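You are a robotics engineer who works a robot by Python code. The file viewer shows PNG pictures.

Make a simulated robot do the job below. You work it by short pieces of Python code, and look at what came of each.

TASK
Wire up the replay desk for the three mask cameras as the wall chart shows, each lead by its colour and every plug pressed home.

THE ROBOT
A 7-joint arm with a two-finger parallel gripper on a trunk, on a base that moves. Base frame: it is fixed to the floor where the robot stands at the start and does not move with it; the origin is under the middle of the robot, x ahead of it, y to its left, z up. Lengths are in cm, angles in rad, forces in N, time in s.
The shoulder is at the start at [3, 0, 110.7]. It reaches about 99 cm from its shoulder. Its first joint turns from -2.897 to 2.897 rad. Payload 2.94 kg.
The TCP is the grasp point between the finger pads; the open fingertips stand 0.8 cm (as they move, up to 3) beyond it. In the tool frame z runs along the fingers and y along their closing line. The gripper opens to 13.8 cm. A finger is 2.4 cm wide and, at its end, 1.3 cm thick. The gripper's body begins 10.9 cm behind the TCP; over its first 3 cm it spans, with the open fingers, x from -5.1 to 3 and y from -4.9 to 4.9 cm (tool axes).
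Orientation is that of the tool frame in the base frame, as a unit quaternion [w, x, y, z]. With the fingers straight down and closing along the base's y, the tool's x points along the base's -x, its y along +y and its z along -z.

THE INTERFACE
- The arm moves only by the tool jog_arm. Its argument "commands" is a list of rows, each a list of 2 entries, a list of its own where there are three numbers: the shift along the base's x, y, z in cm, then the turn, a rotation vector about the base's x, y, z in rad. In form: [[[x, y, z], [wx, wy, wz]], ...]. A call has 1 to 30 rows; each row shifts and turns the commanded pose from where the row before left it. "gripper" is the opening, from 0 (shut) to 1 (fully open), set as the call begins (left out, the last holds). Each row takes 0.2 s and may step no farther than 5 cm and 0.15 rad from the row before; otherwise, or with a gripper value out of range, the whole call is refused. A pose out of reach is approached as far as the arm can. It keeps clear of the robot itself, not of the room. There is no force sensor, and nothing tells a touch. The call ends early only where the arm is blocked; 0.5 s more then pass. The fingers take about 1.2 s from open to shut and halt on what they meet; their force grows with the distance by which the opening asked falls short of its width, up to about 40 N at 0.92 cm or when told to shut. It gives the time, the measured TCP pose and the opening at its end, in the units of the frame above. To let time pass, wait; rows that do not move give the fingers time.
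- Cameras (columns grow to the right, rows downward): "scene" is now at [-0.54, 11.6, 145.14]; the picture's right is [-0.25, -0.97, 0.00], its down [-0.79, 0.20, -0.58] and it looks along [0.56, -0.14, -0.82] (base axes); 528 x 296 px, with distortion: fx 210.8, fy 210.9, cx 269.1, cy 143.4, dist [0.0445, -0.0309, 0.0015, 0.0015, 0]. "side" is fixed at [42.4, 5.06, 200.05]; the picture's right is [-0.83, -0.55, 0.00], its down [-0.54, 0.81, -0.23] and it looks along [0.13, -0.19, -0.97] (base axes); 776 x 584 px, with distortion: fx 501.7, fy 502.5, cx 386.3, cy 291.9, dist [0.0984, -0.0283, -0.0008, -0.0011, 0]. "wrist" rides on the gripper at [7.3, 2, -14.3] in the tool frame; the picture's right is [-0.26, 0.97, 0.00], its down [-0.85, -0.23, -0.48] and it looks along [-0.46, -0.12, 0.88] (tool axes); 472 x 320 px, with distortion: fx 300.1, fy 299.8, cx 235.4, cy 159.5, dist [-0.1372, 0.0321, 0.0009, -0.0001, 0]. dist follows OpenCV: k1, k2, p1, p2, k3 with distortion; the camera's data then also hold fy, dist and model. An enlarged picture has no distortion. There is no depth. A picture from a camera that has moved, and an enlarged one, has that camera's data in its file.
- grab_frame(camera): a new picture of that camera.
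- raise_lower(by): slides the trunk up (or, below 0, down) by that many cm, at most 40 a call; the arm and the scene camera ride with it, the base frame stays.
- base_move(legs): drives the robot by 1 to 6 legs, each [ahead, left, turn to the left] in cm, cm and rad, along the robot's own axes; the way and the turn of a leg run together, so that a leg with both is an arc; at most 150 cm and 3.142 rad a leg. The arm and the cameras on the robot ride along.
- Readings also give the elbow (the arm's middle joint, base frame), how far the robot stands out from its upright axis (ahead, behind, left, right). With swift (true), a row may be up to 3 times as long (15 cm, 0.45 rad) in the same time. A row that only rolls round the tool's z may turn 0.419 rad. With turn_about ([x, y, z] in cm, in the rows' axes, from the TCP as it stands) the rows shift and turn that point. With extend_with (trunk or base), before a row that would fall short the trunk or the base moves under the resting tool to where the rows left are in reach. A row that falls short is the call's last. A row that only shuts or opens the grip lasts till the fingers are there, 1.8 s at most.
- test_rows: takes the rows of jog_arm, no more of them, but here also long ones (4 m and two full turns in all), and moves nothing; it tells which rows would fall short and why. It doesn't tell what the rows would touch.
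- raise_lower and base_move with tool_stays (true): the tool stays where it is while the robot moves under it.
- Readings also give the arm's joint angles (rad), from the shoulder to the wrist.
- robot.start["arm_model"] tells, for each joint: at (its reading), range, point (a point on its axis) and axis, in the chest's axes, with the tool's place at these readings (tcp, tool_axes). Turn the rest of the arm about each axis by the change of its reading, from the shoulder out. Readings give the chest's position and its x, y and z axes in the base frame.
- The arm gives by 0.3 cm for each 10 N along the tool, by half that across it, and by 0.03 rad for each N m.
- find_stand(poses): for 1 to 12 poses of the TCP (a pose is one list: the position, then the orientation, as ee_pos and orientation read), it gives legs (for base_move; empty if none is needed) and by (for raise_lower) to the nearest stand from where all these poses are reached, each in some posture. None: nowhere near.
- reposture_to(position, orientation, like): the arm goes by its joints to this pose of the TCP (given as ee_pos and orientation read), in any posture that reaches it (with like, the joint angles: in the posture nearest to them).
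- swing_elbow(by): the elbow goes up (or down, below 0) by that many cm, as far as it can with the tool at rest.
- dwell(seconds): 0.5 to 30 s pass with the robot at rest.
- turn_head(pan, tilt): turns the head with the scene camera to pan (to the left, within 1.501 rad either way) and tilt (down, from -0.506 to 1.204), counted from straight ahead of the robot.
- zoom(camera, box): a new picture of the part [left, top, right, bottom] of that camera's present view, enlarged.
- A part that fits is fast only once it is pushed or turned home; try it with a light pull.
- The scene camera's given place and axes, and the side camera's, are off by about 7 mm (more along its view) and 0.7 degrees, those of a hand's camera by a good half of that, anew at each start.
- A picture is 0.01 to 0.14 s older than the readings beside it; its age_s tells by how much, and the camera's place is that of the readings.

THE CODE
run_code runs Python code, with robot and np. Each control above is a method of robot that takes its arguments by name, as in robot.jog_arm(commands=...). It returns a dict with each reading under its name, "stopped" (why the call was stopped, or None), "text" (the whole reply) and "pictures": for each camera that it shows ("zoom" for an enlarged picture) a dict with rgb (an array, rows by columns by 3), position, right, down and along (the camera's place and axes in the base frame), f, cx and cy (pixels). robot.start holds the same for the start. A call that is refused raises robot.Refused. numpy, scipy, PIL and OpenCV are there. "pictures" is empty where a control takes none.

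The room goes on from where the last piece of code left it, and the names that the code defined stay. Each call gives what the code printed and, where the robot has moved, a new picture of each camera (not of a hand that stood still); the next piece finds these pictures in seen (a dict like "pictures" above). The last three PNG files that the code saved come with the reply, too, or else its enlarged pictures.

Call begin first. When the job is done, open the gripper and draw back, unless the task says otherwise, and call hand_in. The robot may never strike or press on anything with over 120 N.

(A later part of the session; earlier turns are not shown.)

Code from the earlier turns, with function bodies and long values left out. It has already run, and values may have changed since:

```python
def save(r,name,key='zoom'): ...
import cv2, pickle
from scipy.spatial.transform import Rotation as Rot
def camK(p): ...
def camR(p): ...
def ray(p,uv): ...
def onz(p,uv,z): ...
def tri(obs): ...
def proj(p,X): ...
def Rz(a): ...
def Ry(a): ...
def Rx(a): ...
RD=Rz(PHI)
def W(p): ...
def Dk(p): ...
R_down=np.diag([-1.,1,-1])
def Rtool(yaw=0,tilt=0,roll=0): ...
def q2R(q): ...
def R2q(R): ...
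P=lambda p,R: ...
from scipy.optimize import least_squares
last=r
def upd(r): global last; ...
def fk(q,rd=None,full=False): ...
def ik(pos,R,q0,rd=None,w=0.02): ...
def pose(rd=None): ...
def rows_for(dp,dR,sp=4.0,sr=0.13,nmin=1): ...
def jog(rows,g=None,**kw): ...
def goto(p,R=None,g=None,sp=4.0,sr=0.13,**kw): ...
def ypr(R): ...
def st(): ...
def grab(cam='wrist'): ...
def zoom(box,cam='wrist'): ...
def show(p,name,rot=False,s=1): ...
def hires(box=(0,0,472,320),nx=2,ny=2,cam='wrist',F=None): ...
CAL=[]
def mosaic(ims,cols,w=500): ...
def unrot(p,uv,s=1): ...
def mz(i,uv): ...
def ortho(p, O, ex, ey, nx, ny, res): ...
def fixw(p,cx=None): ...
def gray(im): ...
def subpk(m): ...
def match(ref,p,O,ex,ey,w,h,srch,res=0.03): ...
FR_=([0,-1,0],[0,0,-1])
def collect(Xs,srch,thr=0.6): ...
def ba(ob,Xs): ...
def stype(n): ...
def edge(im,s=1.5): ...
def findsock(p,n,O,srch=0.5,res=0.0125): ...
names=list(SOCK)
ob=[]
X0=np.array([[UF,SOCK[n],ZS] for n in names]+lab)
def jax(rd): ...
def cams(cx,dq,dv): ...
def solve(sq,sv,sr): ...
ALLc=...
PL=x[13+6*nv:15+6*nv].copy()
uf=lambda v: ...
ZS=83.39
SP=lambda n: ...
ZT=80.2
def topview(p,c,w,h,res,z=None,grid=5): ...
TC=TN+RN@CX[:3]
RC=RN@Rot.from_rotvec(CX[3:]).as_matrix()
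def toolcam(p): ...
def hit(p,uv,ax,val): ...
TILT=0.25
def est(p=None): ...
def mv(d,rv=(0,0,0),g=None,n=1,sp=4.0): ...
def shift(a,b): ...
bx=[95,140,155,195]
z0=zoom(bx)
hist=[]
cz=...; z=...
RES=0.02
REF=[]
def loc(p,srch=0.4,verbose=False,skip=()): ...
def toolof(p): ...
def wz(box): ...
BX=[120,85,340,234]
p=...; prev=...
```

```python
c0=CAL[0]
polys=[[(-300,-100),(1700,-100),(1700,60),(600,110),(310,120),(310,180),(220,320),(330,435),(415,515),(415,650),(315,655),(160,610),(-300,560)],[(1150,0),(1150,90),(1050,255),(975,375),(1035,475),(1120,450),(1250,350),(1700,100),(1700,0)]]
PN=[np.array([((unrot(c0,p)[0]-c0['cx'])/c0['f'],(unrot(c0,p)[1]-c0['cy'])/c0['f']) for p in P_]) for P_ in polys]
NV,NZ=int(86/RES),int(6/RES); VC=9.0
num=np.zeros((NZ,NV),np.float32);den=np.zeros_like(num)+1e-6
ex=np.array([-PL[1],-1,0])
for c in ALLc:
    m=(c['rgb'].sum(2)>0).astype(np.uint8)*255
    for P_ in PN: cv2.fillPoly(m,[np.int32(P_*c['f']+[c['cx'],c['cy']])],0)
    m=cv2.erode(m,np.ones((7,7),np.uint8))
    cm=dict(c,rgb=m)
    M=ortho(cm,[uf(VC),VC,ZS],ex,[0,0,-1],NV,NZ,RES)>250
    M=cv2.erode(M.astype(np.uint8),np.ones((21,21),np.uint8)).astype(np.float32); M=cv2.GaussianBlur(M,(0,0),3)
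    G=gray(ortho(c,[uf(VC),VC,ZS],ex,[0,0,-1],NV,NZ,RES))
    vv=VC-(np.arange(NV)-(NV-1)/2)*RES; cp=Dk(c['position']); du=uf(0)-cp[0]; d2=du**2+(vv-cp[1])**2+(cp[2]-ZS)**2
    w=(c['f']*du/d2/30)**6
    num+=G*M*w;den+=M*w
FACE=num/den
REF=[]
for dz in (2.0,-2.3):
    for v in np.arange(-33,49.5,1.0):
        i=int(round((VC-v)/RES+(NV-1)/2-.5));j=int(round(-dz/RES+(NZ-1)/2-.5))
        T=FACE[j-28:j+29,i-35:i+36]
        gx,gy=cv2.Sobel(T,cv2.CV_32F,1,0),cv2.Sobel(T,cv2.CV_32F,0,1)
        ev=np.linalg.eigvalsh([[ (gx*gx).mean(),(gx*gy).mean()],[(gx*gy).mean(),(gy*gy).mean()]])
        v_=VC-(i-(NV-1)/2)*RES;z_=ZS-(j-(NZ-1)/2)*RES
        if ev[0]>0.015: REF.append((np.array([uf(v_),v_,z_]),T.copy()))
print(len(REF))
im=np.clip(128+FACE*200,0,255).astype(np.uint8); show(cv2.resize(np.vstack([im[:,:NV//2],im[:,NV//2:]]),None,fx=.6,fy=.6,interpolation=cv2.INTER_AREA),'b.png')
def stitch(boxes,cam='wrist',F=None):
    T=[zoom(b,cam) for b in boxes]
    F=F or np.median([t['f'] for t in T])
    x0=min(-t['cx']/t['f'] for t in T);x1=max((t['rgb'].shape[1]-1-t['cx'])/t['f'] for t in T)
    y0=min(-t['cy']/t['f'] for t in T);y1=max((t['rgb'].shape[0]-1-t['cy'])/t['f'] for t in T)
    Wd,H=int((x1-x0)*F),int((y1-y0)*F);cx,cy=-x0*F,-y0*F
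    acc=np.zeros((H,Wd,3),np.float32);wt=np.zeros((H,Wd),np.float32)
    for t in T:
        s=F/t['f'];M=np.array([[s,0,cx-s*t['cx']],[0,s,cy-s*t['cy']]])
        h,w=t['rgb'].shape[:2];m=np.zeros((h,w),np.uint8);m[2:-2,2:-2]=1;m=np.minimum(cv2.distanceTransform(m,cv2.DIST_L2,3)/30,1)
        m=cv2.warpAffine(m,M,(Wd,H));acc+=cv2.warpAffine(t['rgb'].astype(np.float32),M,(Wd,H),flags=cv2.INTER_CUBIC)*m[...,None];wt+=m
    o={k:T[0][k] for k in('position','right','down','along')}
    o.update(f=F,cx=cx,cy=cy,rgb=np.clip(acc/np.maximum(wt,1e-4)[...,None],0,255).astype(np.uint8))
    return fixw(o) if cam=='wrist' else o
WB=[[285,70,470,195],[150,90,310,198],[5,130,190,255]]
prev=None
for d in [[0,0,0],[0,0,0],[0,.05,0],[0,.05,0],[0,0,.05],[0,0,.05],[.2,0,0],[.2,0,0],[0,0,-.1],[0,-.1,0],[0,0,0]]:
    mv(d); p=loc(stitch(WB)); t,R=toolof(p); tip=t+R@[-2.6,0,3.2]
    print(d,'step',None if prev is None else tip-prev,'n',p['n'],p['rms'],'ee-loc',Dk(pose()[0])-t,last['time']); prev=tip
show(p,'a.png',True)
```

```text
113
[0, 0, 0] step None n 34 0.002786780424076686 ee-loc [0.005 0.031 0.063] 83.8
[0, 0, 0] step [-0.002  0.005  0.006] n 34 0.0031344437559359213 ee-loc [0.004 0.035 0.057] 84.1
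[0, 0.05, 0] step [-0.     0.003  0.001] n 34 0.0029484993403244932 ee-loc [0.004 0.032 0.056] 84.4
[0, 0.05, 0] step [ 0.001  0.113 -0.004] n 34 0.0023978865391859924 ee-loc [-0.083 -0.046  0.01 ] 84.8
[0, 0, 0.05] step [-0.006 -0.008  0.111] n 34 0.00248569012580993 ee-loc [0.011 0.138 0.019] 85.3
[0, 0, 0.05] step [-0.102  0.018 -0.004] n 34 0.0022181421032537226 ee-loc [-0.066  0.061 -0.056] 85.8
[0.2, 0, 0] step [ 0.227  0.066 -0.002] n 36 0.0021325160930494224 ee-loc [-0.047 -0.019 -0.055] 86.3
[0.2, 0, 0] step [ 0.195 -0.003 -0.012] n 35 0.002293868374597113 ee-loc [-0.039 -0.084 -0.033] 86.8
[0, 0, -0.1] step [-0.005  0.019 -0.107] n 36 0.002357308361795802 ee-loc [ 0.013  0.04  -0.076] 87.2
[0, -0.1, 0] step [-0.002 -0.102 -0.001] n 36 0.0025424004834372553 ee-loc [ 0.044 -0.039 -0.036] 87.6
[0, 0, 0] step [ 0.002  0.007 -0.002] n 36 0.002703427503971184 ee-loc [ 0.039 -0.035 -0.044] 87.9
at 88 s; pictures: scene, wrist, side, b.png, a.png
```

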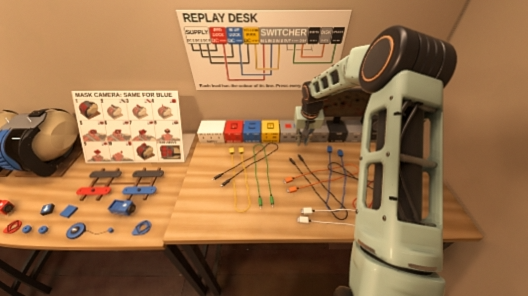

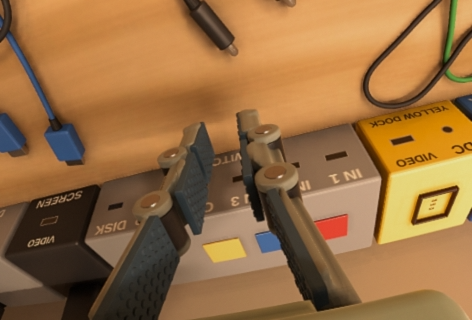

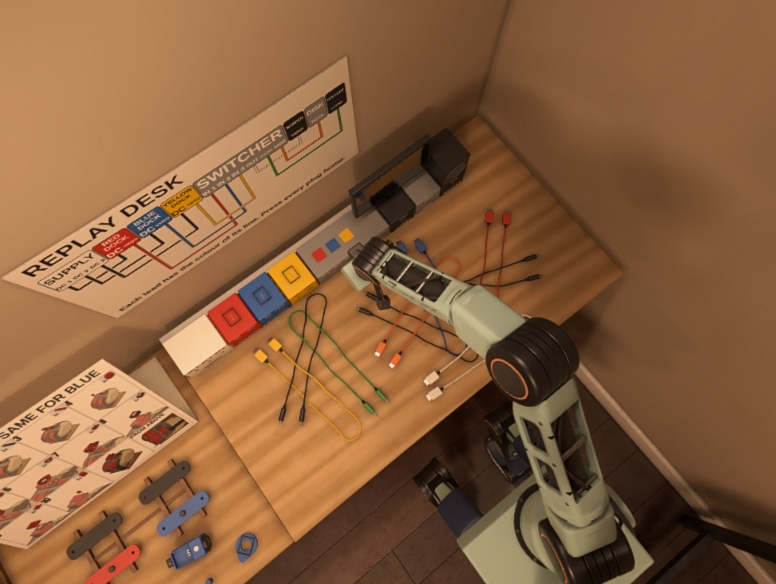

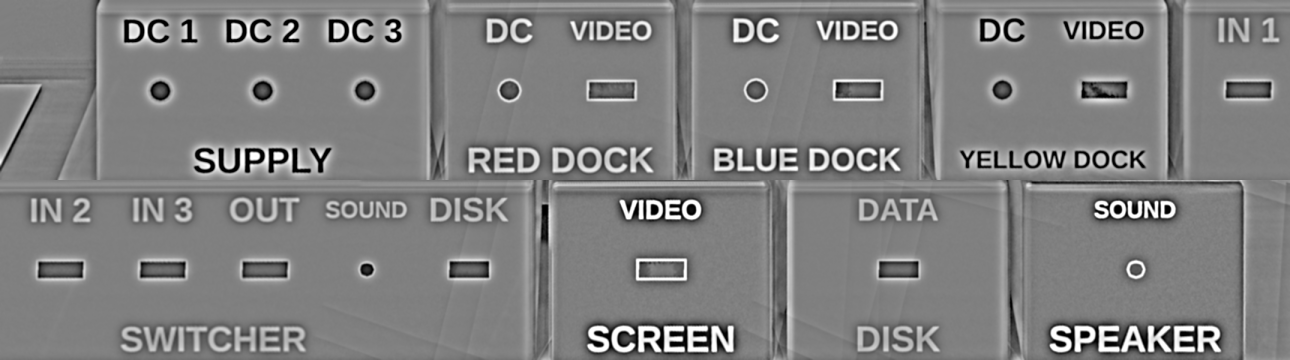

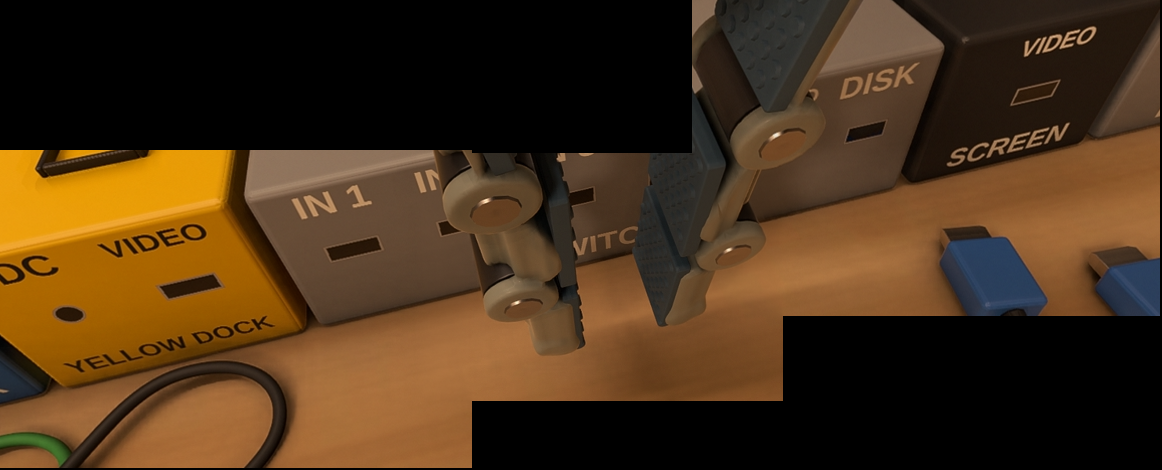

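```python
def boxat(X,half=40,p=None):
    p=p or fixw(grab()); uv=proj(p,W(X))[0]; hx=half;hy=half*320/472
    x0=np.clip(uv[0]-hx,0,472-2*hx);y0=np.clip(uv[1]-hy,0,320-2*hy)
    return [x0,y0,x0+2*hx,y0+2*hy]
def look(X,half=45): return wz(boxat(X,half))
goto([62,5,92],Rtool(0,TILT),g=1.0)
CU={}
def close(name,X,yaw,tilt,back=1.0,up=7):
    R=Rtool(yaw,tilt); Rd=RD.T@R
    p=np.array(X)-Rd@np.array([-3.5,-0.5,up]); goto([p[0],p[1],max(p[2],92)],R); goto(p,R); upd(robot.dwell(seconds=.5))
    CU[name]=look(X,48); st()
close('dc_top',[62.8,4.2,80.7],0.35,-0.4,up=9)
close('dc_side',[62.8,4.2,80.7],-1.1,0.1,up=9)
close('h_top',[67.5,29.5,80.7],0.1,-0.2,up=9)
close('h_side',[67.5,29.5,80.7],1.3,0.1,up=12)
show(mosaic([CU[k]['rgb'][::-1,::-1] for k in CU],2,708),'a.png')
```

```text
t 91.8 uvz [62.697  4.95  90.39 ] yaw,tilt,roll [0.35, -0.397, -0.005] w 13.76 q [0.08, 1.171, 0.382, 0.719, -0.438, 1.688, -0.175] chest [  0.999   5.975 110.76 ]
t 95.8 uvz [61.206  8.299 89.4  ] yaw,tilt,roll [-1.097, 0.102, -0.002] w 13.8 q [-0.002, 0.737, 0.141, 1.501, -0.246, 0.888, 1.347] chest [  1.044   5.905 110.73 ]
t 99.4 uvz [65.376 29.311 91.58 ] yaw,tilt,roll [0.067, -0.191, -0.005] w 13.81 q [-0.314, 1.306, 0.25, 0.319, -0.185, 1.709, 0.318] chest [  0.984   5.927 110.26 ]
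t 102.8 uvz [65.638 25.071 92.35 ] yaw,tilt,roll [1.293, 0.098, -0.002] w 13.81 q [-0.031, 0.918, 0.473, 1.124, -0.323, 1.115, -0.843] chest [  0.984   5.927 110.26 ]
at 103 s; pictures: scene, wrist, side, a.png
```

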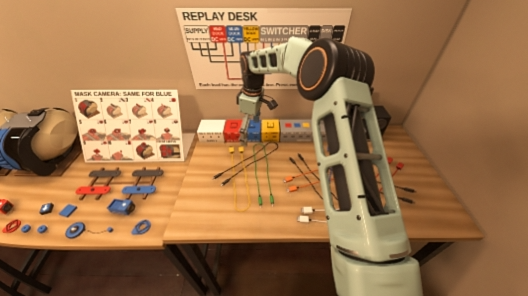

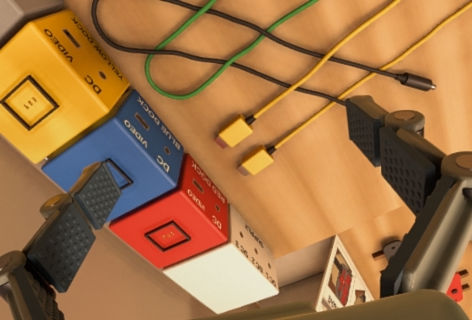

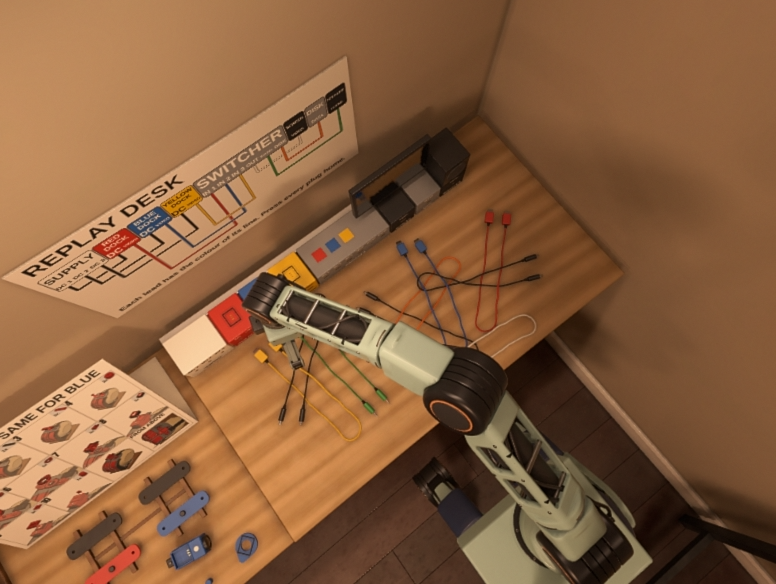

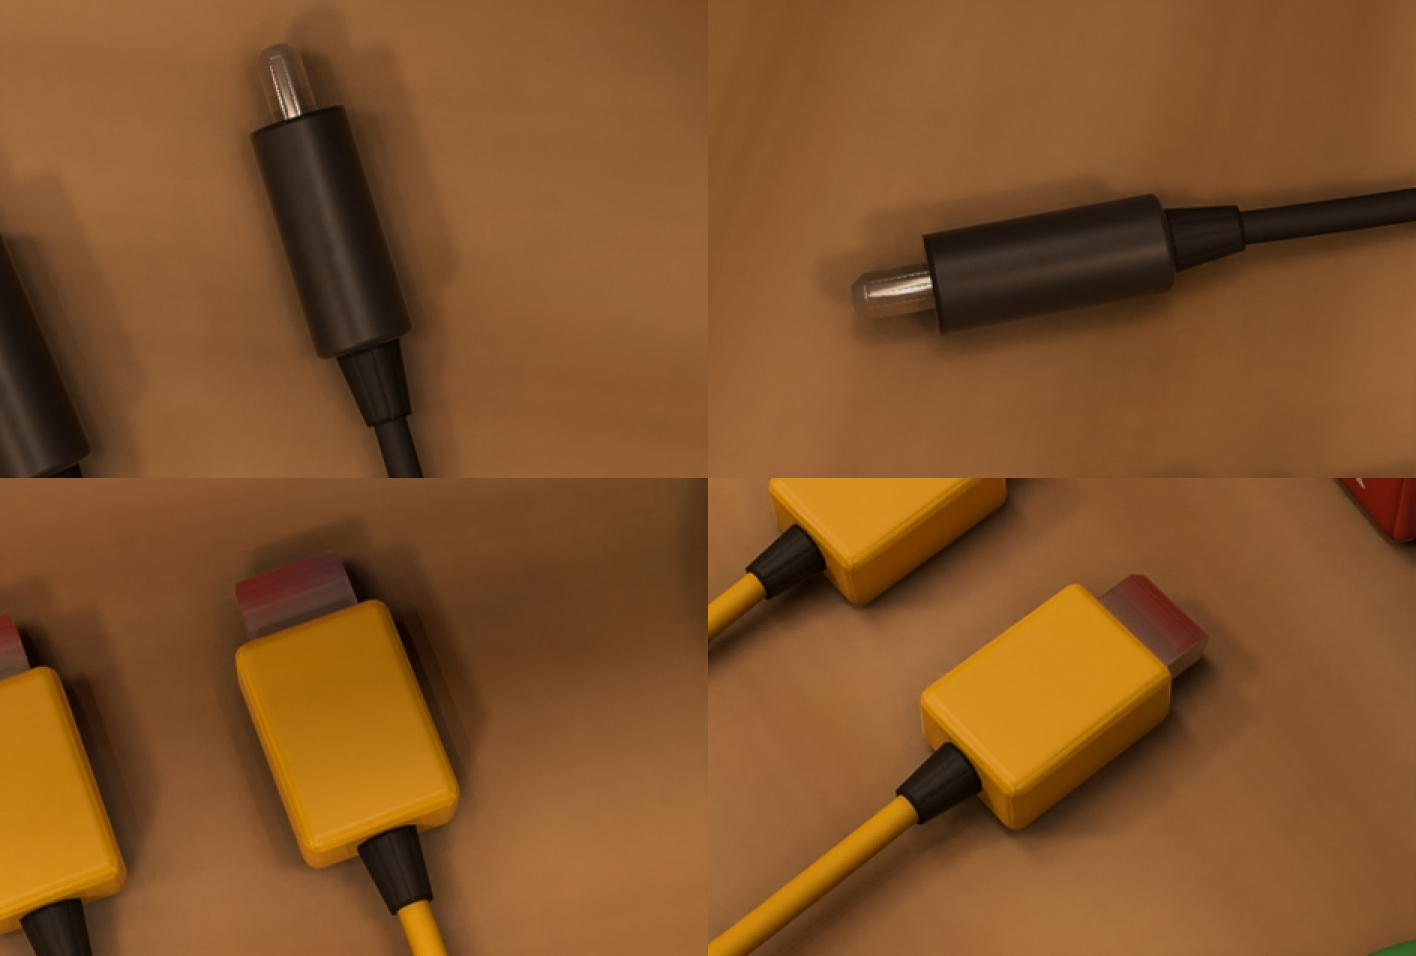

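```python
from scipy.spatial import ConvexHull
from scipy.ndimage import map_coordinates
_s=np.array([[np.cos(a)*np.cos(b),np.sin(a)*np.cos(b),np.sin(b)] for a in np.arange(16)*np.pi/8 for b in np.linspace(-np.pi/2,np.pi/2,9)])
def rbox(x0,x1,w,h,r):
    c=np.array([[x,y,z] for x in(x0+r,x1-r) for y in(-w/2+r,w/2-r) for z in(-h/2+r,h/2-r)]); return (c[:,None]+r*_s[None]).reshape(-1,3)
def cyl(prof):
    a=np.arange(40)*np.pi/20; return np.vstack([np.c_[np.full(40,x),r*np.cos(a),r*np.sin(a)] for x,r in prof])
DIM={'hdmi':dict(L=3.0,W=2.0,H=1.1,T=0.9,tw=1.39,th=.45),'usb':dict(L=2.8,W=1.6,H=0.9,T=1.1,tw=1.2,th=.45),'dc':dict(L=2.8,W=1.1,H=1.1,T=.95,tw=.55,th=.55),'jack':dict(L=2.8,W=1.1,H=1.1,T=1.4,tw=.35,th=.35)}
REL=dict(l=0.9,r0=.39,r1=.27)
def parts(ty,d=None,rel=None):
    d=d or DIM[ty];rel=rel or REL;L=d['L']
    if ty in('hdmi','usb'):
        body=rbox(-L,0,d['W'],d['H'],.13); tip=np.vstack([rbox(0,d['T']-.1,d['tw'],d['th'],.01),rbox(0,d['T'],d['tw']-.2,d['th']-.2,.01)])
    else:
        R=d['W']/2;body=cyl([(-L,R-.08),(-L+.08,R),(-.02,R),(0,R-.02)]);r=d['tw']/2;tip=cyl([(0,r),(d['T']-.12,r),(d['T'],r-.12)])
    return [body,cyl([(-L,rel['r0']),(-L-rel['l'],rel['r1'])]),tip]
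def Rpl(y,pi=0,ro=0): return Rz(y)@Ry(-pi)@Rx(ro)
def pj(p,X):  # X desk frame -> px (pinhole)
    Xc=(X@RD.T-p['position'])@camR(p); return Xc[:,:2]/Xc[:,2:]*p['f']+[p['cx'],p['cy']]
def fingers_poly(p,w):
    pt=toolcam(p);out=[]
    for s in(1,-1):
        for (z0,z1,t,xw,y0) in[(-0.5,2.9,1.45,1.25,-.08),(-2.3,0.3,2.1,1.45,-.08),(-7,-1,2.4,1.6,-.08)]:
            P_=np.array([[x,s*(w/2+y)-.1,z] for x in(-xw,xw) for y in(y0,t) for z in(z0,z1)])
            Xc=(P_-TC)@RC;uv=Xc[:,:2]/Xc[:,2:]*p['f']+[p['cx'],p['cy']];out.append((s,cv2.convexHull(uv.astype(np.float32))))
    return out
def contour(p,PT,t,R,use=(0,1),occ=(),step=5):
    H=[]
    for P_ in PT:
        uv=pj(p,P_@R.T+t);h=ConvexHull(uv).vertices;H.append((h,uv[h]))
    S=[]
    for k in use:
        h,uv=H[k];n=len(h);seg=np.roll(uv,-1,0)-uv;ln=np.linalg.norm(seg,axis=1);cum=np.r_[0,np.cumsum(ln)]
        for s in np.arange(0,cum[-1],step):
            i=np.searchsorted(cum,s,side='right')-1;a=(s-cum[i])/ln[i];q=uv[i]+a*seg[i];nr=np.array([seg[i][1],-seg[i][0]])/ln[i]
            qq=(float(q[0]),float(q[1]))
            if any(cv2.pointPolygonTest(H[m][1].astype(np.float32),qq,True)>-3 for m in range(len(PT)) if m!=k): continue
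            if any(cv2.pointPolygonTest(o,qq,True)>-2 for o in occ): continue
            if not(4<q[0]<p['rgb'].shape[1]-4 and 4<q[1]<p['rgb'].shape[0]-4): continue
            S.append((k,h[i],h[(i+1)%n],a,q,nr))
    return S
def edges(p,S,rng):
    if 'lab' not in p: p['lab']=cv2.GaussianBlur(cv2.cvtColor(p['rgb'],cv2.COLOR_RGB2LAB).astype(np.float32),(0,0),1.0)
    q=np.array([s[4] for s in S]);nr=np.array([s[5] for s in S]);tg=np.c_[-nr[:,1],nr[:,0]];o=np.arange(-rng-1,rng+1.01,.5);v=0
    for tt in(-1.5,0,1.5):
        P_=q[:,None]+o[None,:,None]*nr[:,None]+tt*tg[:,None]
        v=v+np.stack([map_coordinates(p['lab'][...,c],[P_[...,1],P_[...,0]],order=1,mode='nearest')*w for c,w in enumerate((.7,1.3,1.3))],-1)/3
    g=np.linalg.norm(v[:,2:]-v[:,:-2],axis=2);oo=o[1:-1];i=np.clip((g*np.exp(-.5*(oo/(rng*1.3))**2)).argmax(1),1,len(oo)-2);r=np.arange(len(S))
    a,b,c=g[r,i-1],g[r,i],g[r,i+1];d=oo[i]+.5*np.clip(.5*(a-c)/np.minimum(a-2*b+c,-1e-6),-1,1)
    return q+d[:,None]*nr,nr,np.clip(b/5,0,1)
def fit(views,build,x0,sig,use=(0,1),occs=None,rngs=(14,8,5,3,3)):
    """build(x,iview)->(parts,t,R)"""
    x=np.array(x0,float);x0=x.copy();sig=np.array(sig,float)
    for rng in rngs:
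        D=[]
        for i,p in enumerate(views):
            PT,t,R=build(x,i);S=contour(p,PT,t,R,use,occs[i] if occs else ());off=np.cumsum([0]+[len(a) for a in PT])
            D.append((np.array([off[s[0]]+s[1] for s in S]),np.array([off[s[0]]+s[2] for s in S]),np.array([s[3] for s in S]))+edges(p,S,rng))
        def f(x):
            e=[]
            for i,p in enumerate(views):
                PT,t,R=build(x,i);A_=np.vstack(PT);i0,i1,a,q,nr,w=D[i]
                u0,u1=pj(p,A_[i0]@R.T+t),pj(p,A_[i1]@R.T+t);r=(((u0+(u1-u0)*a[:,None])-q)*nr).sum(1);c=rng/4
                e.append(w*np.sign(r)*c*np.sqrt(np.log1p((r/c)**2)))
            return np.r_[np.concatenate(e),(x-x0)/sig]
        s=least_squares(f,x,x_scale=np.minimum(sig,.1));x=s.x
    return x,float(np.median(abs(s.fun[:-len(x)]))),len(s.fun)-len(x)
def overlay(p,PT,t,R,s=1.5,col=(0,255,255),im=None):
    if im is None: im=cv2.resize(p['rgb'],None,fx=s,fy=s,interpolation=cv2.INTER_CUBIC)
    for P_ in PT:
        uv=(pj(p,P_@R.T+t)+.5)*s-.5;h=ConvexHull(uv).vertices;cv2.polylines(im,[np.int32(uv[h]*16)],True,col,1,cv2.LINE_AA,4)
    return im
outs=[]
for ty,ks,x0 in[('hdmi',['h_top','h_side'],[68.95,29.72,0.12]),('dc',['dc_top','dc_side'],[64.1,4.9,0.36])]:
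    V=[CU[k] for k in ks]
    def b0(x,i): return parts(ty),np.array([x[0],x[1],ZT+DIM[ty]['H']/2])+(x[3:6] if i else 0),Rpl(x[2])
    x,e,n=fit(V,b0,x0+[0,0,0],[.5,.5,.2,.1,.1,.01],rngs=(25,14,8));print(x,e,n)
    def b1(x,i):
        d=dict(DIM[ty],L=x[6],W=x[7],H=x[8] if ty=='hdmi' else x[7],T=x[9],tw=x[13]);
        return parts(ty,d,dict(l=x[10],r0=x[11],r1=x[12])),np.array([x[0],x[1],ZT+d['H']/2])+(x[3:6] if i else 0),Rpl(x[2])
    d=DIM[ty];x,e,n=fit(V,b1,list(x)+[d['L'],d['W'],d['H'],d['T'],.9,.39,.27,d['tw']],[.5,.5,.2,.1,.1,.02,.3,.3,.3,.2,.2,.1,.1,.05],use=(0,1,2));print(ty,x,e,n)
    outs+=[overlay(p,*b1(x,i))[::-1,::-1] for i,p in enumerate(V)]
show(mosaic(outs,2,708),'a.png')
```

```text
[68.893 29.902  0.16   0.105  0.068 -0.004] 0.582004557855259 204
hdmi [68.618 29.861  0.159  0.121  0.055 -0.004  2.747  1.973  1.137  0.887  0.819  0.375  0.292  1.366] 0.25641719426039244 248
[64.109  5.012  0.4    0.038  0.128  0.003] 1.1980019023344883 194
dc [64.094  5.013  0.401  0.03   0.131 -0.005  2.774  1.153  1.1    0.973  0.893  0.387  0.268  0.269] 0.15560574390499599 244
at 103 s; pictures: a.png
```

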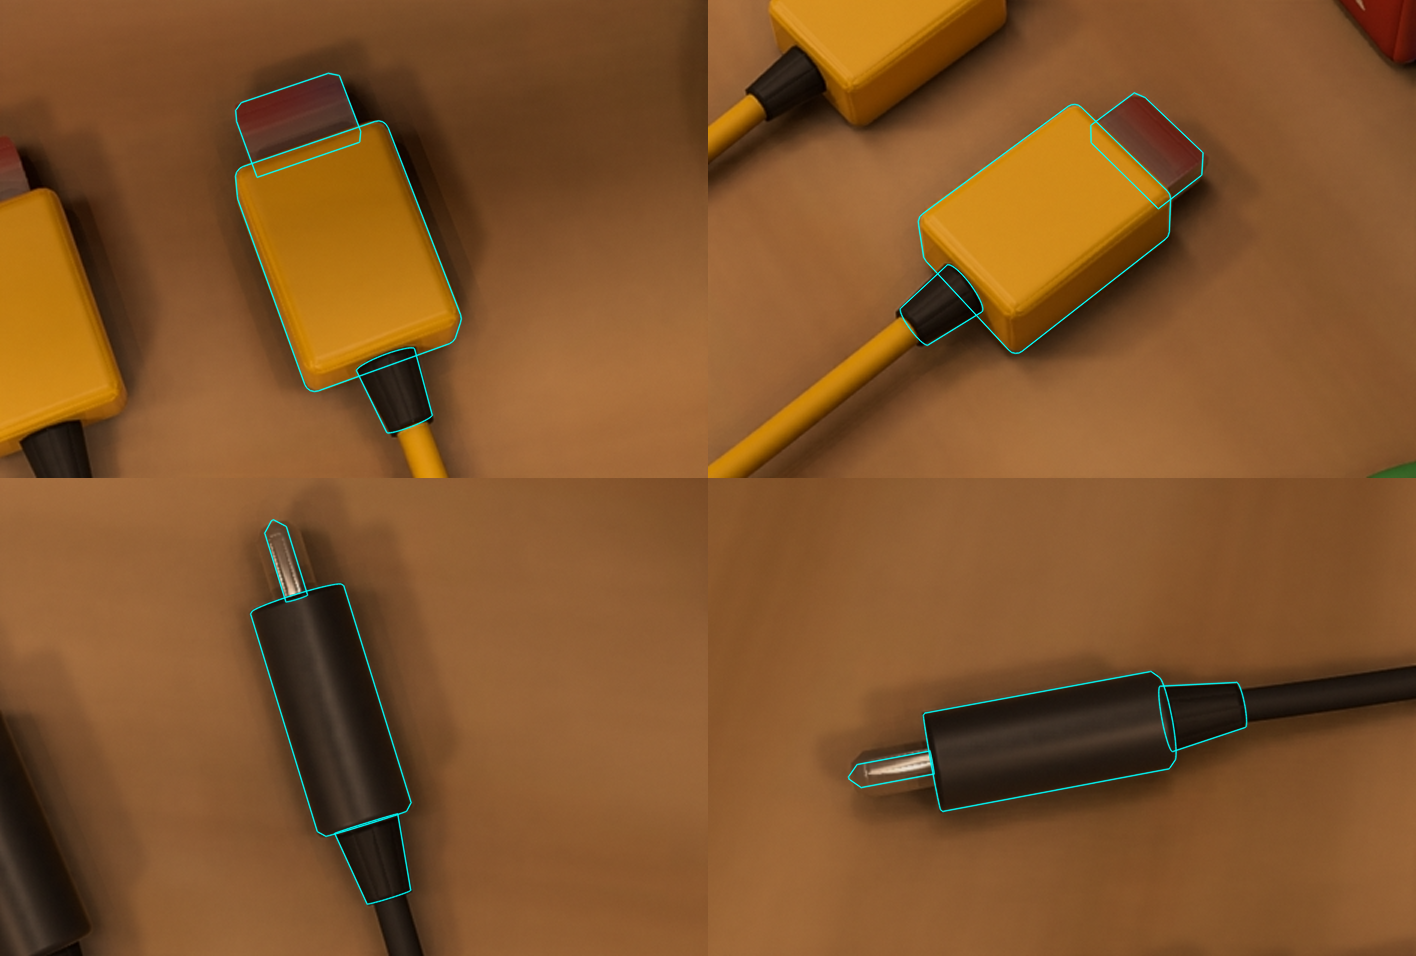

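```python
def withpose(z,L):
    o=dict(z);o.update({k:L[k] for k in('position','right','down','along')});return o
def wide(): return loc(fixw(hires(box=(0,40,472,290),nx=3,ny=2)))
def lookL(X,L,half=45): return withpose(zoom(boxat(X,half,withpose(grab(),L))),L)
MV={'h':[],'d':[]}
for key,X,lst in [('h',[67.3,29.7,80.7],[([62,22,89],.35,.3),([61,38,89],-.4,.3),([64,29,91],0,.05),([59,29,88],0,.55)]),('d',[62.8,4.5,80.7],[([59,12,90],-.45,.3),([59,-3,90],.4,.3),([60,4,93],0,.2)])]:
    for p,y,t in lst:
        goto([p[0],p[1],92],Rtool(y,t)); goto(p,Rtool(y,t)); upd(robot.dwell(seconds=.5)); L=wide(); print(L['n'],L['rms'],L.get('dx'))
        MV[key].append(lookL(X,L,48))
outs=[]
for ty,V,x0 in[('hdmi',MV['h'],[68.65,29.9,0.16]),('dc',MV['d'],[64.1,5.05,0.40])]:
    DIM['hdmi'].update(L=2.78,W=1.98,H=1.14,T=.89);DIM['dc'].update(L=2.78,W=1.16,H=1.16,T=.96)
    def b1(x,i):
        d=dict(DIM[ty],L=x[5],W=x[6],H=x[7] if ty=='hdmi' else x[6])
        return parts(ty,d,dict(l=x[8],r0=x[9],r1=x[10])),np.array([x[0],x[1],x[3]]),Rpl(x[2],x[4])
    d=DIM[ty];x,e,n=fit(V,b1,x0+[80.77,0,d['L'],d['W'],d['H'],.87,.38,.28],[.5,.5,.2,.5,.05,.3,.3,.3,.2,.1,.1],rngs=(18,12,8,5,3,3));print(ty,x,e,n,'ZT',x[3]-(x[7] if ty=='hdmi' else x[6])/2)
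    outs+=[overlay(p,*b1(x,i),s=1)[::-1,::-1] for i,p in enumerate(V)]
show(mosaic(outs,3,472),'a.png')
```

```text
57 0.0020841884477637964 [-0.027  0.074  0.025]
41 0.001589164650706111 [ 0.005 -0.031  0.134]
48 0.0010013173686149045 [ 0.03   0.008 -0.028]
51 0.0013394101999810496 [ 0.037 -0.025 -0.041]
39 0.001140504997617477 [ 0.021  0.062 -0.028]
38 0.0021854210237348477 [ 0.024  0.047 -0.044]
33 0.001648788193058246 [-0.014  0.014  0.085]
hdmi [68.705 29.918  0.165 80.604 -0.03   2.758  1.97   1.129  0.759  0.387  0.289] 0.26167554945266247 349 ZT 80.03972131261513
dc [64.059  5.03   0.4   80.643  0.007  2.818  1.157  1.16   0.875  0.386  0.274] 0.25954085958129725 257 ZT 80.06429007989848
at 122 s; pictures: scene, wrist, side, a.png
```

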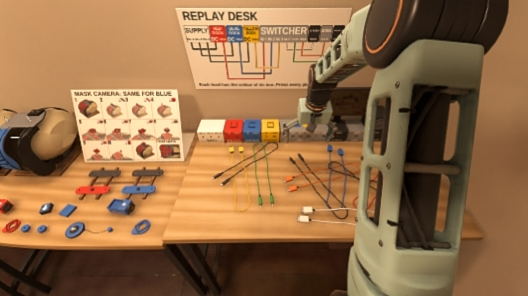

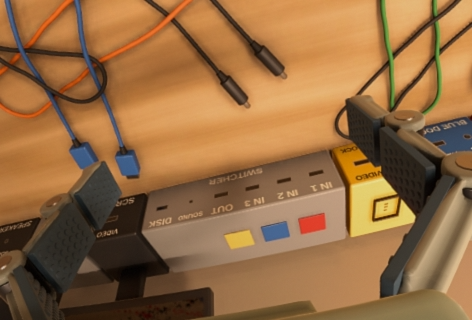

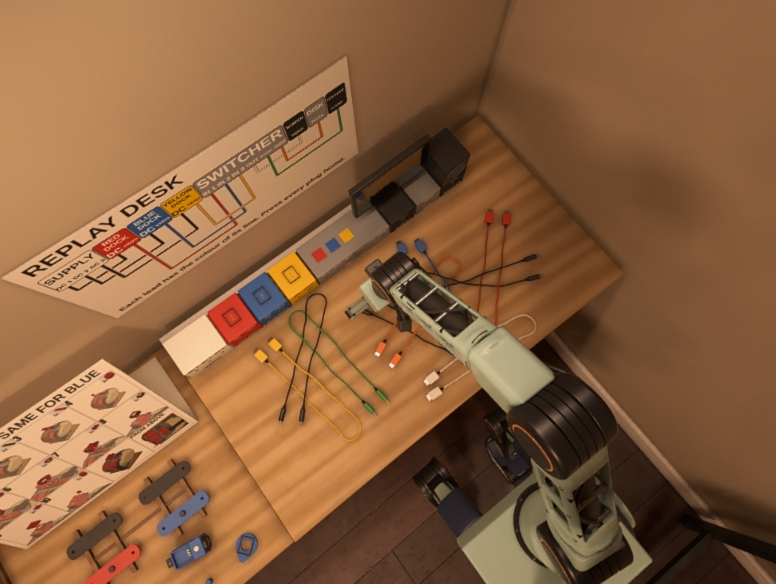

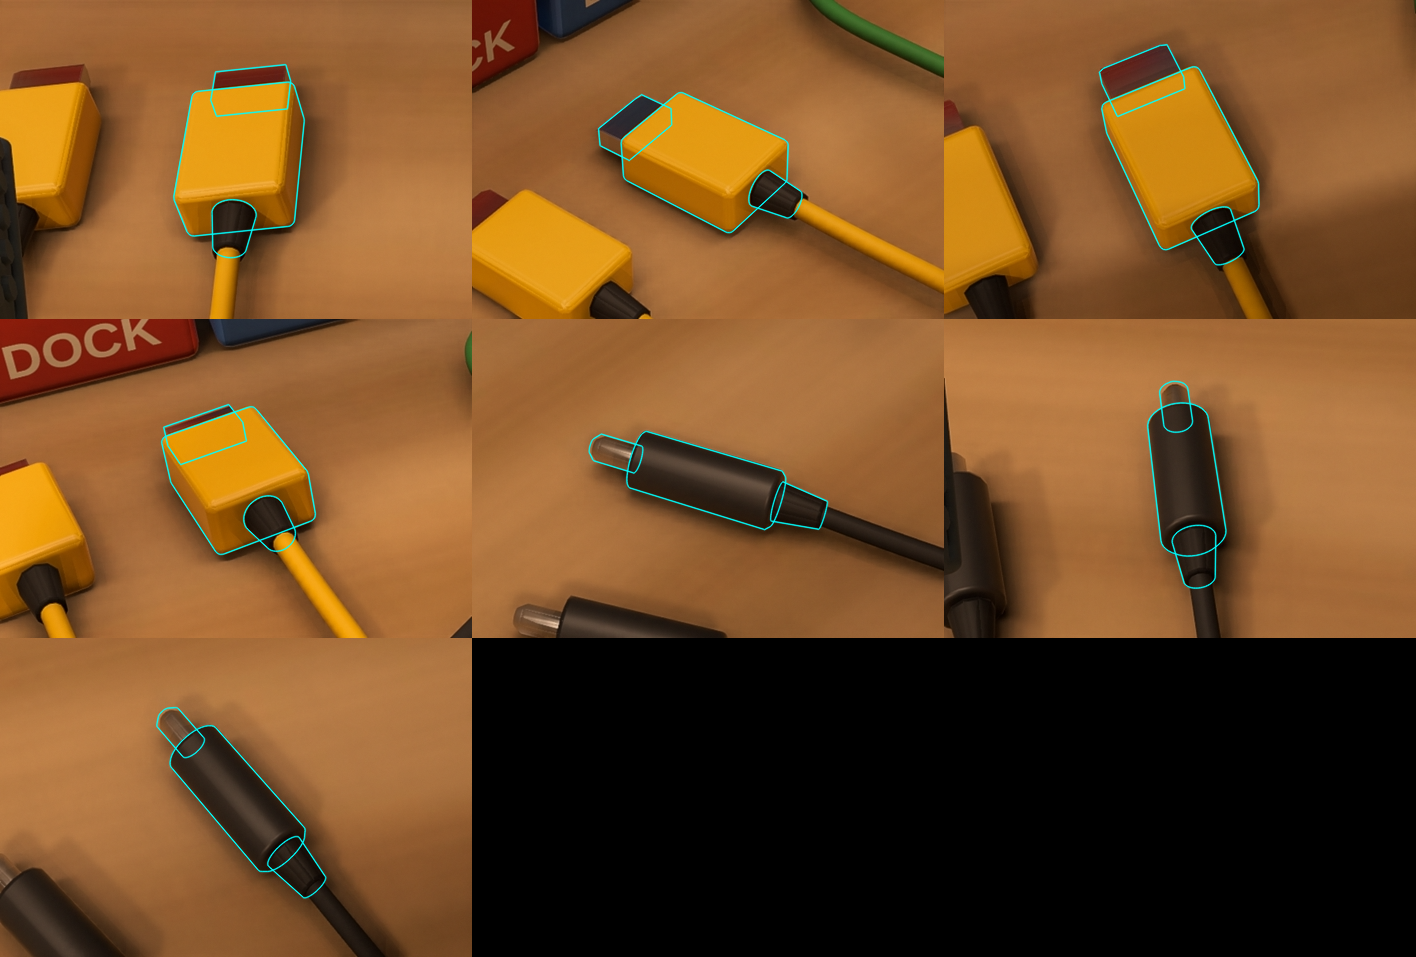

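```python
ZT=80.07
DIM['hdmi'].update(L=2.77,W=1.98,H=1.14,T=.89);DIM['dc'].update(L=2.8,W=1.16,H=1.16,T=.96);DIM['jack'].update(L=2.8,W=1.16,H=1.16);REL.update(l=.84,r0=.386,r1=.28)
TIPC=np.array([0,-0.1,2.84])
CMD=None
def sync():
    global CMD
    upd(robot.dwell(seconds=.5)); p=grab(); t,R=est(p); pe,Re=pose()
    CMD=[(t+Dk(pe))/2, RD.T@Rot.from_matrix([R,Re]).mean().as_matrix()]
def Rt(yaw=0,tilt=TILT,roll=0): return Rz(yaw)@Rx(roll)@Ry(-tilt)@R_down
def go(p=None,R=None,g=None,sp=3.0,sr=0.12,rv=None,nmin=1,quiet=False):
    """absolute move in the desk frame, from the tracked commanded pose; g in cm"""
    global CMD
    p=CMD[0] if p is None else np.array(p,float); R=CMD[1] if R is None else R
    w=Rot.from_matrix(R@CMD[1].T).as_rotvec()
    r=jog(rows_for(W(p-CMD[0]),RD@w,sp,sr,nmin),None if g is None else np.clip(g/13.8,0,1))
    CMD=[p.copy(),R.copy()]
    e=Dk(pose()[0])-p; ea=np.linalg.norm(Rot.from_matrix(RD.T@pose()[1]@R.T).as_rotvec())
    if r['stopped'] or np.linalg.norm(e)>0.9 or ea>0.04:
        print('!! off',e,ea,r['stopped'],[l for l in r['text'].split('\n') if 'short' in l or 'block' in l]); sync(); return False
    return True
def rel(d,**k): return go(CMD[0]+np.array(d,float),**k)
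def grip(g,wait=0):
    jog([[[0,0,0],[0,0,0]]],np.clip(g/13.8,0,1))
    if wait: upd(robot.dwell(seconds=wait))
    return last['width']
def fitflat(p,ty,guess,occ=(),rngs=(25,14,8,5,3),sig=(.6,.6,.25),dz=1e-3,dp=1e-3):
    b=lambda x,i:(parts(ty),np.array([x[0],x[1],ZT+DIM[ty]['H']/2+x[3]]),Rpl(x[2],x[4]))
    x,e,n=fit([p],b,list(guess[:3])+[0,0],list(sig)+[dz,dp],occs=[occ],rngs=rngs)
    return x,e,n,overlay(p,*b(x,0))[::-1,::-1]
def graspose(ty,x,clear=0.17,back=1.5,tilt=TILT):
    R=Rt(x[2],tilt); c=np.array([x[0],x[1],ZT+clear+1.2*np.sin(tilt)])-back*np.array([np.cos(x[2]),np.sin(x[2]),0])
    return c-R@TIPC,R
def hover(ty,guess,h=4.5,g=6.0):
    p,R=graspose(ty,guess); go(p+[0,0,h]-R[:,0]*0.0,R,g=g); upd(robot.dwell(seconds=.8))
    L=wide(); c=np.array([guess[0],guess[1],ZT+.6])-1.4*np.array([np.cos(guess[2]),np.sin(guess[2]),0])
    z=lookL(c,L,50); x,e,n,im=fitflat(z,ty,guess,[o for s,o in fingers_poly(z,last['width'])])
    print('hover fit',x[:3],round(e,2),n,'loc',L['n'],'cmd-true',CMD[0]-toolof(L)[0]); return x,im,L
sync(); go([60,20,92],Rt())
x,im,L=hover('hdmi',[68.7,29.92,0.165]); show(im,'a.png'); st()
```

```text
hover fit [68.721 29.923  0.168] 0.39 115 loc 50 cmd-true [-0.309  0.25   0.048]
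t 126.4 uvz [66.821 29.314 87.73 ] yaw,tilt,roll [0.168, 0.252, -0.002] w 6.02 q [-0.307, 0.869, 0.14, 1.302, -0.237, 0.74, 0.361] chest [  0.968   5.911 110.18 ]
at 126 s; pictures: scene, wrist, side, a.png
```

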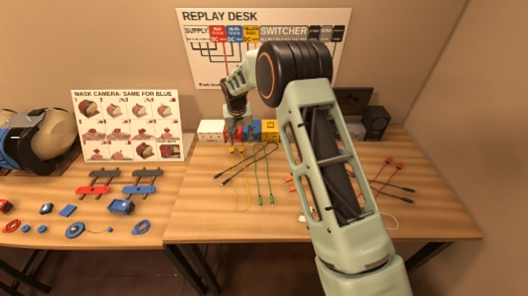

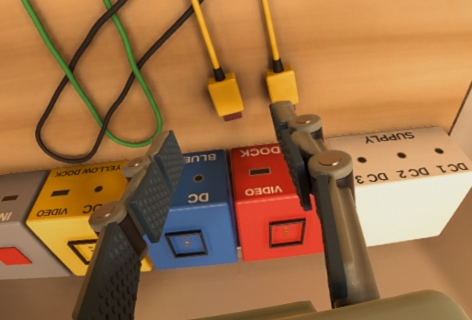

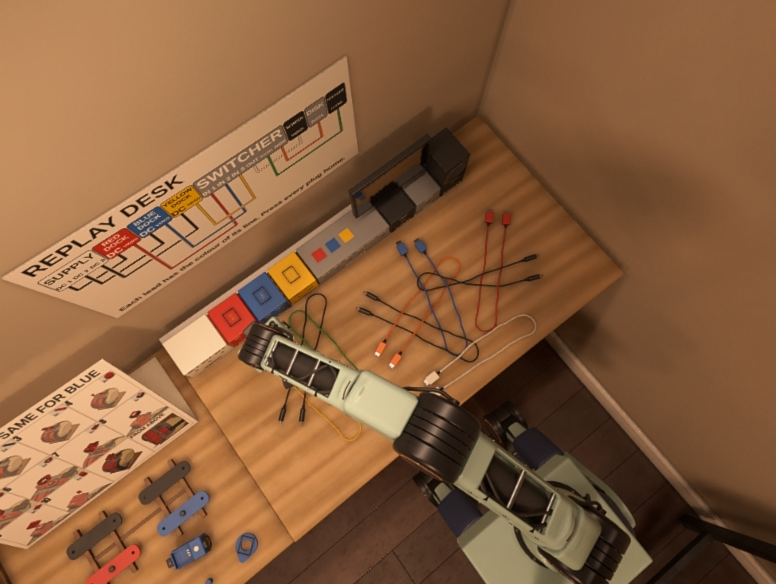

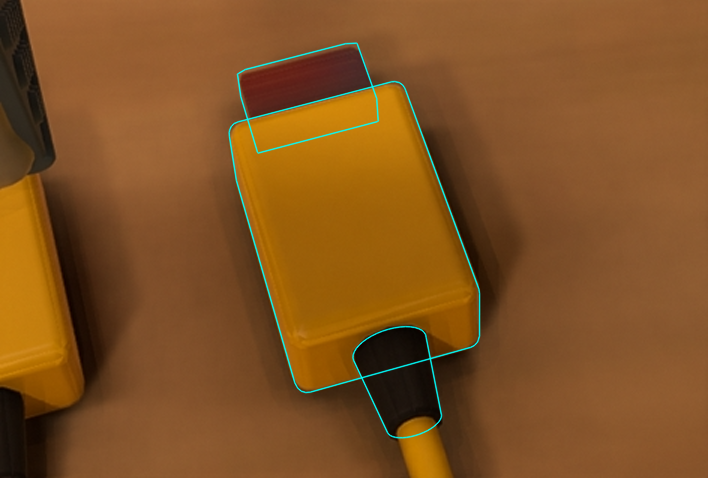

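```python
def true_pose(L=None):
    if L is not None and L.get('n',0)>=6: return toolof(L)
    p=L if L is not None else grab()
    t,R=est(p); pe,Re=pose()
    return (t+Dk(pe))/2, RD.T@Rot.from_matrix([R,Re]).mean().as_matrix()
def setcam(z,t,R):
    Rb=RD@R;Rc=Rb@RC;o=dict(z);o.update(position=W(t)+Rb@TC,right=Rc[:,0],down=Rc[:,1],along=Rc[:,2]);return o
def here(L=None):
    global CMD
    t,R=true_pose(L); CMD=[t,R]; return t,R
HB=[165,72,285,153.4]   # wrist box round the fingertips
def descend(ty,x,L,gap=0.9,clear=0.17,back=1.5):
    p,R=graspose(ty,x,clear,back); here(L)
    go(p+[0,0,1.5],R,g=DIM[ty]['W']+gap); upd(robot.dwell(seconds=.6))
    L=wide(); t,Rr=here(L); z=setcam(zoom(HB),t,Rr)
    x2,e,n,im=fitflat(z,ty,x,[o for s,o in fingers_poly(z,last['width']) if s>0],rngs=(10,6,4,3),sig=(.2,.2,.05)); print('low fit',x2[:3],round(e,2),n,'loc',L['n'])
    p,R=graspose(ty,x2,clear,back); go(p,R,sp=0.8); upd(robot.dwell(seconds=.5))
    L=wide(); t,Rr=here(L); z=setcam(zoom(HB),t,Rr); print('at grasp err',t-p,'loc',L['n'])
    x3,e,n,im=fitflat(z,ty,x2,[o for s,o in fingers_poly(z,last['width']) if s>0],rngs=(10,6,4,3),sig=(.2,.2,.05)); print('grasp fit',x3[:3],round(e,2),n)
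    return x3,im,(t,Rr)
x3,im,TP=descend('hdmi',x,L); show(im,'a.png')
print(grip(0,0.5)); L=wide(); t,Rr=here(L); z=setcam(zoom(HB),t,Rr); print(t-TP[0])
x4,e,n,im=fitflat(z,'hdmi',x3,[o for s,o in fingers_poly(z,last['width']) if s>0],rngs=(10,6,4,3),sig=(.2,.2,.05));print(x4,e,n); show(im,'b.png'); Z4=z
```

```text
low fit [68.728 29.931  0.172] 0.3 94 loc 42
at grasp err [-0.093 -0.08   0.1  ] loc 44
grasp fit [68.734 29.929  0.171] 0.3 75
2.0
[ 0.002  0.002 -0.002]
[68.752 29.888  0.177 -0.    -0.   ] 0.28950850471868683 61
at 130 s; pictures: scene, wrist, side, a.png, b.png
```

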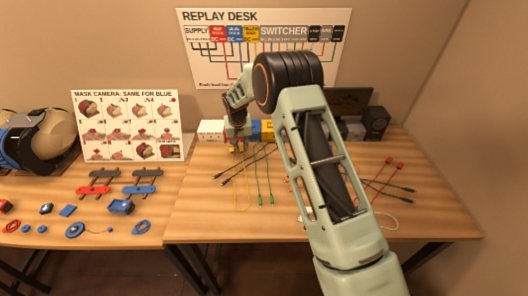

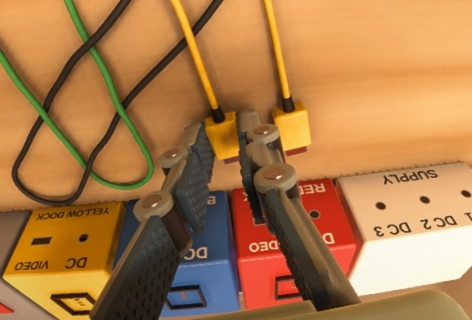

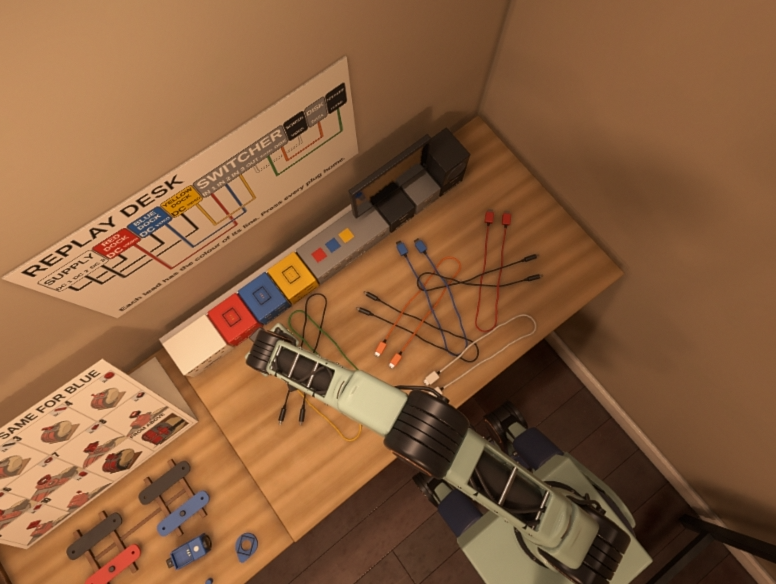

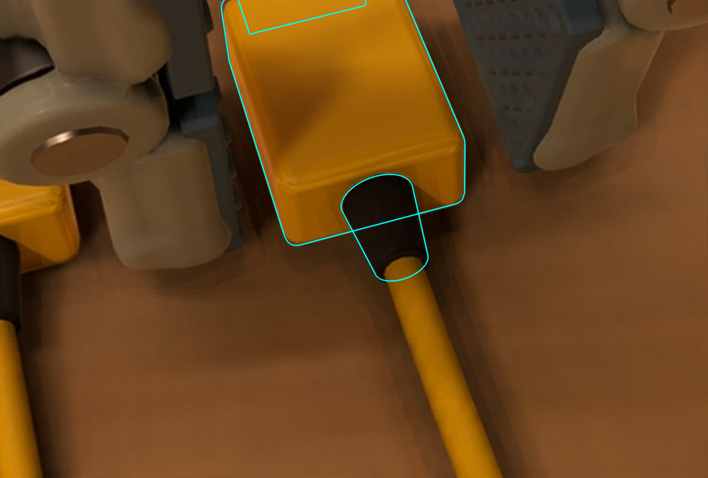

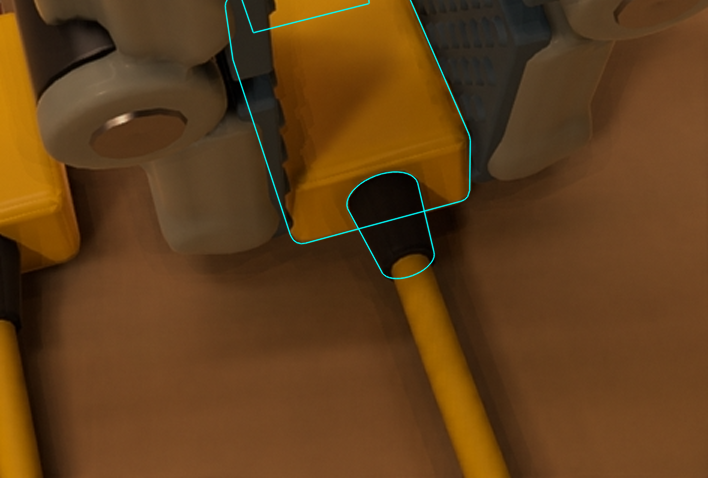

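```python
HB=[170,95,292,177.7]
H={}
def sethand(ty,x,t,R):
    H.clear(); pt=np.array([x[0],x[1],ZT+DIM[ty]['H']/2]); Rp=Rpl(x[2])
    H.update(ty=ty,t=R.T@(pt-t),R=R.T@Rp); H['t0'],H['R0']=H['t'].copy(),H['R'].copy()
    print('in hand',H['t'],'yaw off',round(float(H['R'][1,0]),3))
def handfit(sig=(.1,.03,.03,.008,.012),rngs=(8,5,3,3),z=None,use=(0,1),store=True):
    """fit the held plug in the tool frame, from its pose at the pick"""
    z=z or zoom(HB); ty=H['ty']; R0=Rt(); t0=np.zeros(3); z=setcam(z,t0,R0)
    b=lambda x,i:(parts(ty),R0@(H['t0']+H['R0']@x[:3]),R0@H['R0']@Rpl(x[3],x[4]))
    occ=[o for s,o in fingers_poly(z,last['width']) if s>0]
    x,e,n=fit([z],b,np.zeros(5),sig,occs=[occ],rngs=rngs,use=use)
    if store: H['t']=H['t0']+H['R0']@x[:3];H['R']=H['R0']@Rpl(x[3],x[4])
    print('handfit',x,round(e,2),n); return overlay(z,*b(x,0))[::-1,::-1],z
sethand('hdmi',x4,t,Rr)
im0,zz0=handfit(store=False)
rel([0,0,5],sp=1.5); im1,zz1=handfit(store=False)
def plugpose(t,R): return t+R@H['t'],R@H['R']
def tool_for(pt,Rp):
    R=Rp@H['R'].T; return pt-R@H['t'],R
RS=Rpl(-PL[1])
def at_socket(n,gap,dv=0,dz=0):
    """tool pose with the plug's tip gap cm before the front"""
    return tool_for(SP(n)+np.array([-DIM[H['ty']]['T']-gap,dv,dz]),RS)
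p_,R_=at_socket('IN3',2.5); go(p_+[0,0,2.5],R_,sp=2); go(p_,R_,sp=1.5); upd(robot.dwell(seconds=.6))
im2,zz2=handfit(store=False)
show(mosaic([im0,im1,im2],3,520),'a.png'); st()
```

```text
in hand [-1.565 -0.073  3.238] yaw off 0.008
handfit [-0.012  0.004 -0.01   0.    -0.012] 0.35 70
handfit [ 0.004  0.005 -0.013  0.003  0.001] 0.27 70
handfit [-0.01   0.017 -0.024  0.005 -0.007] 0.3 70
t 136.3 uvz [67.132  3.789 86.17 ] yaw,tilt,roll [-0.01, 0.25, -0.0] w 2.0 q [0.113, 0.794, 0.133, 1.504, -0.152, 0.602, 0.082] chest [  0.968   5.911 110.18 ]
at 136 s; pictures: scene, wrist, side, a.png
```

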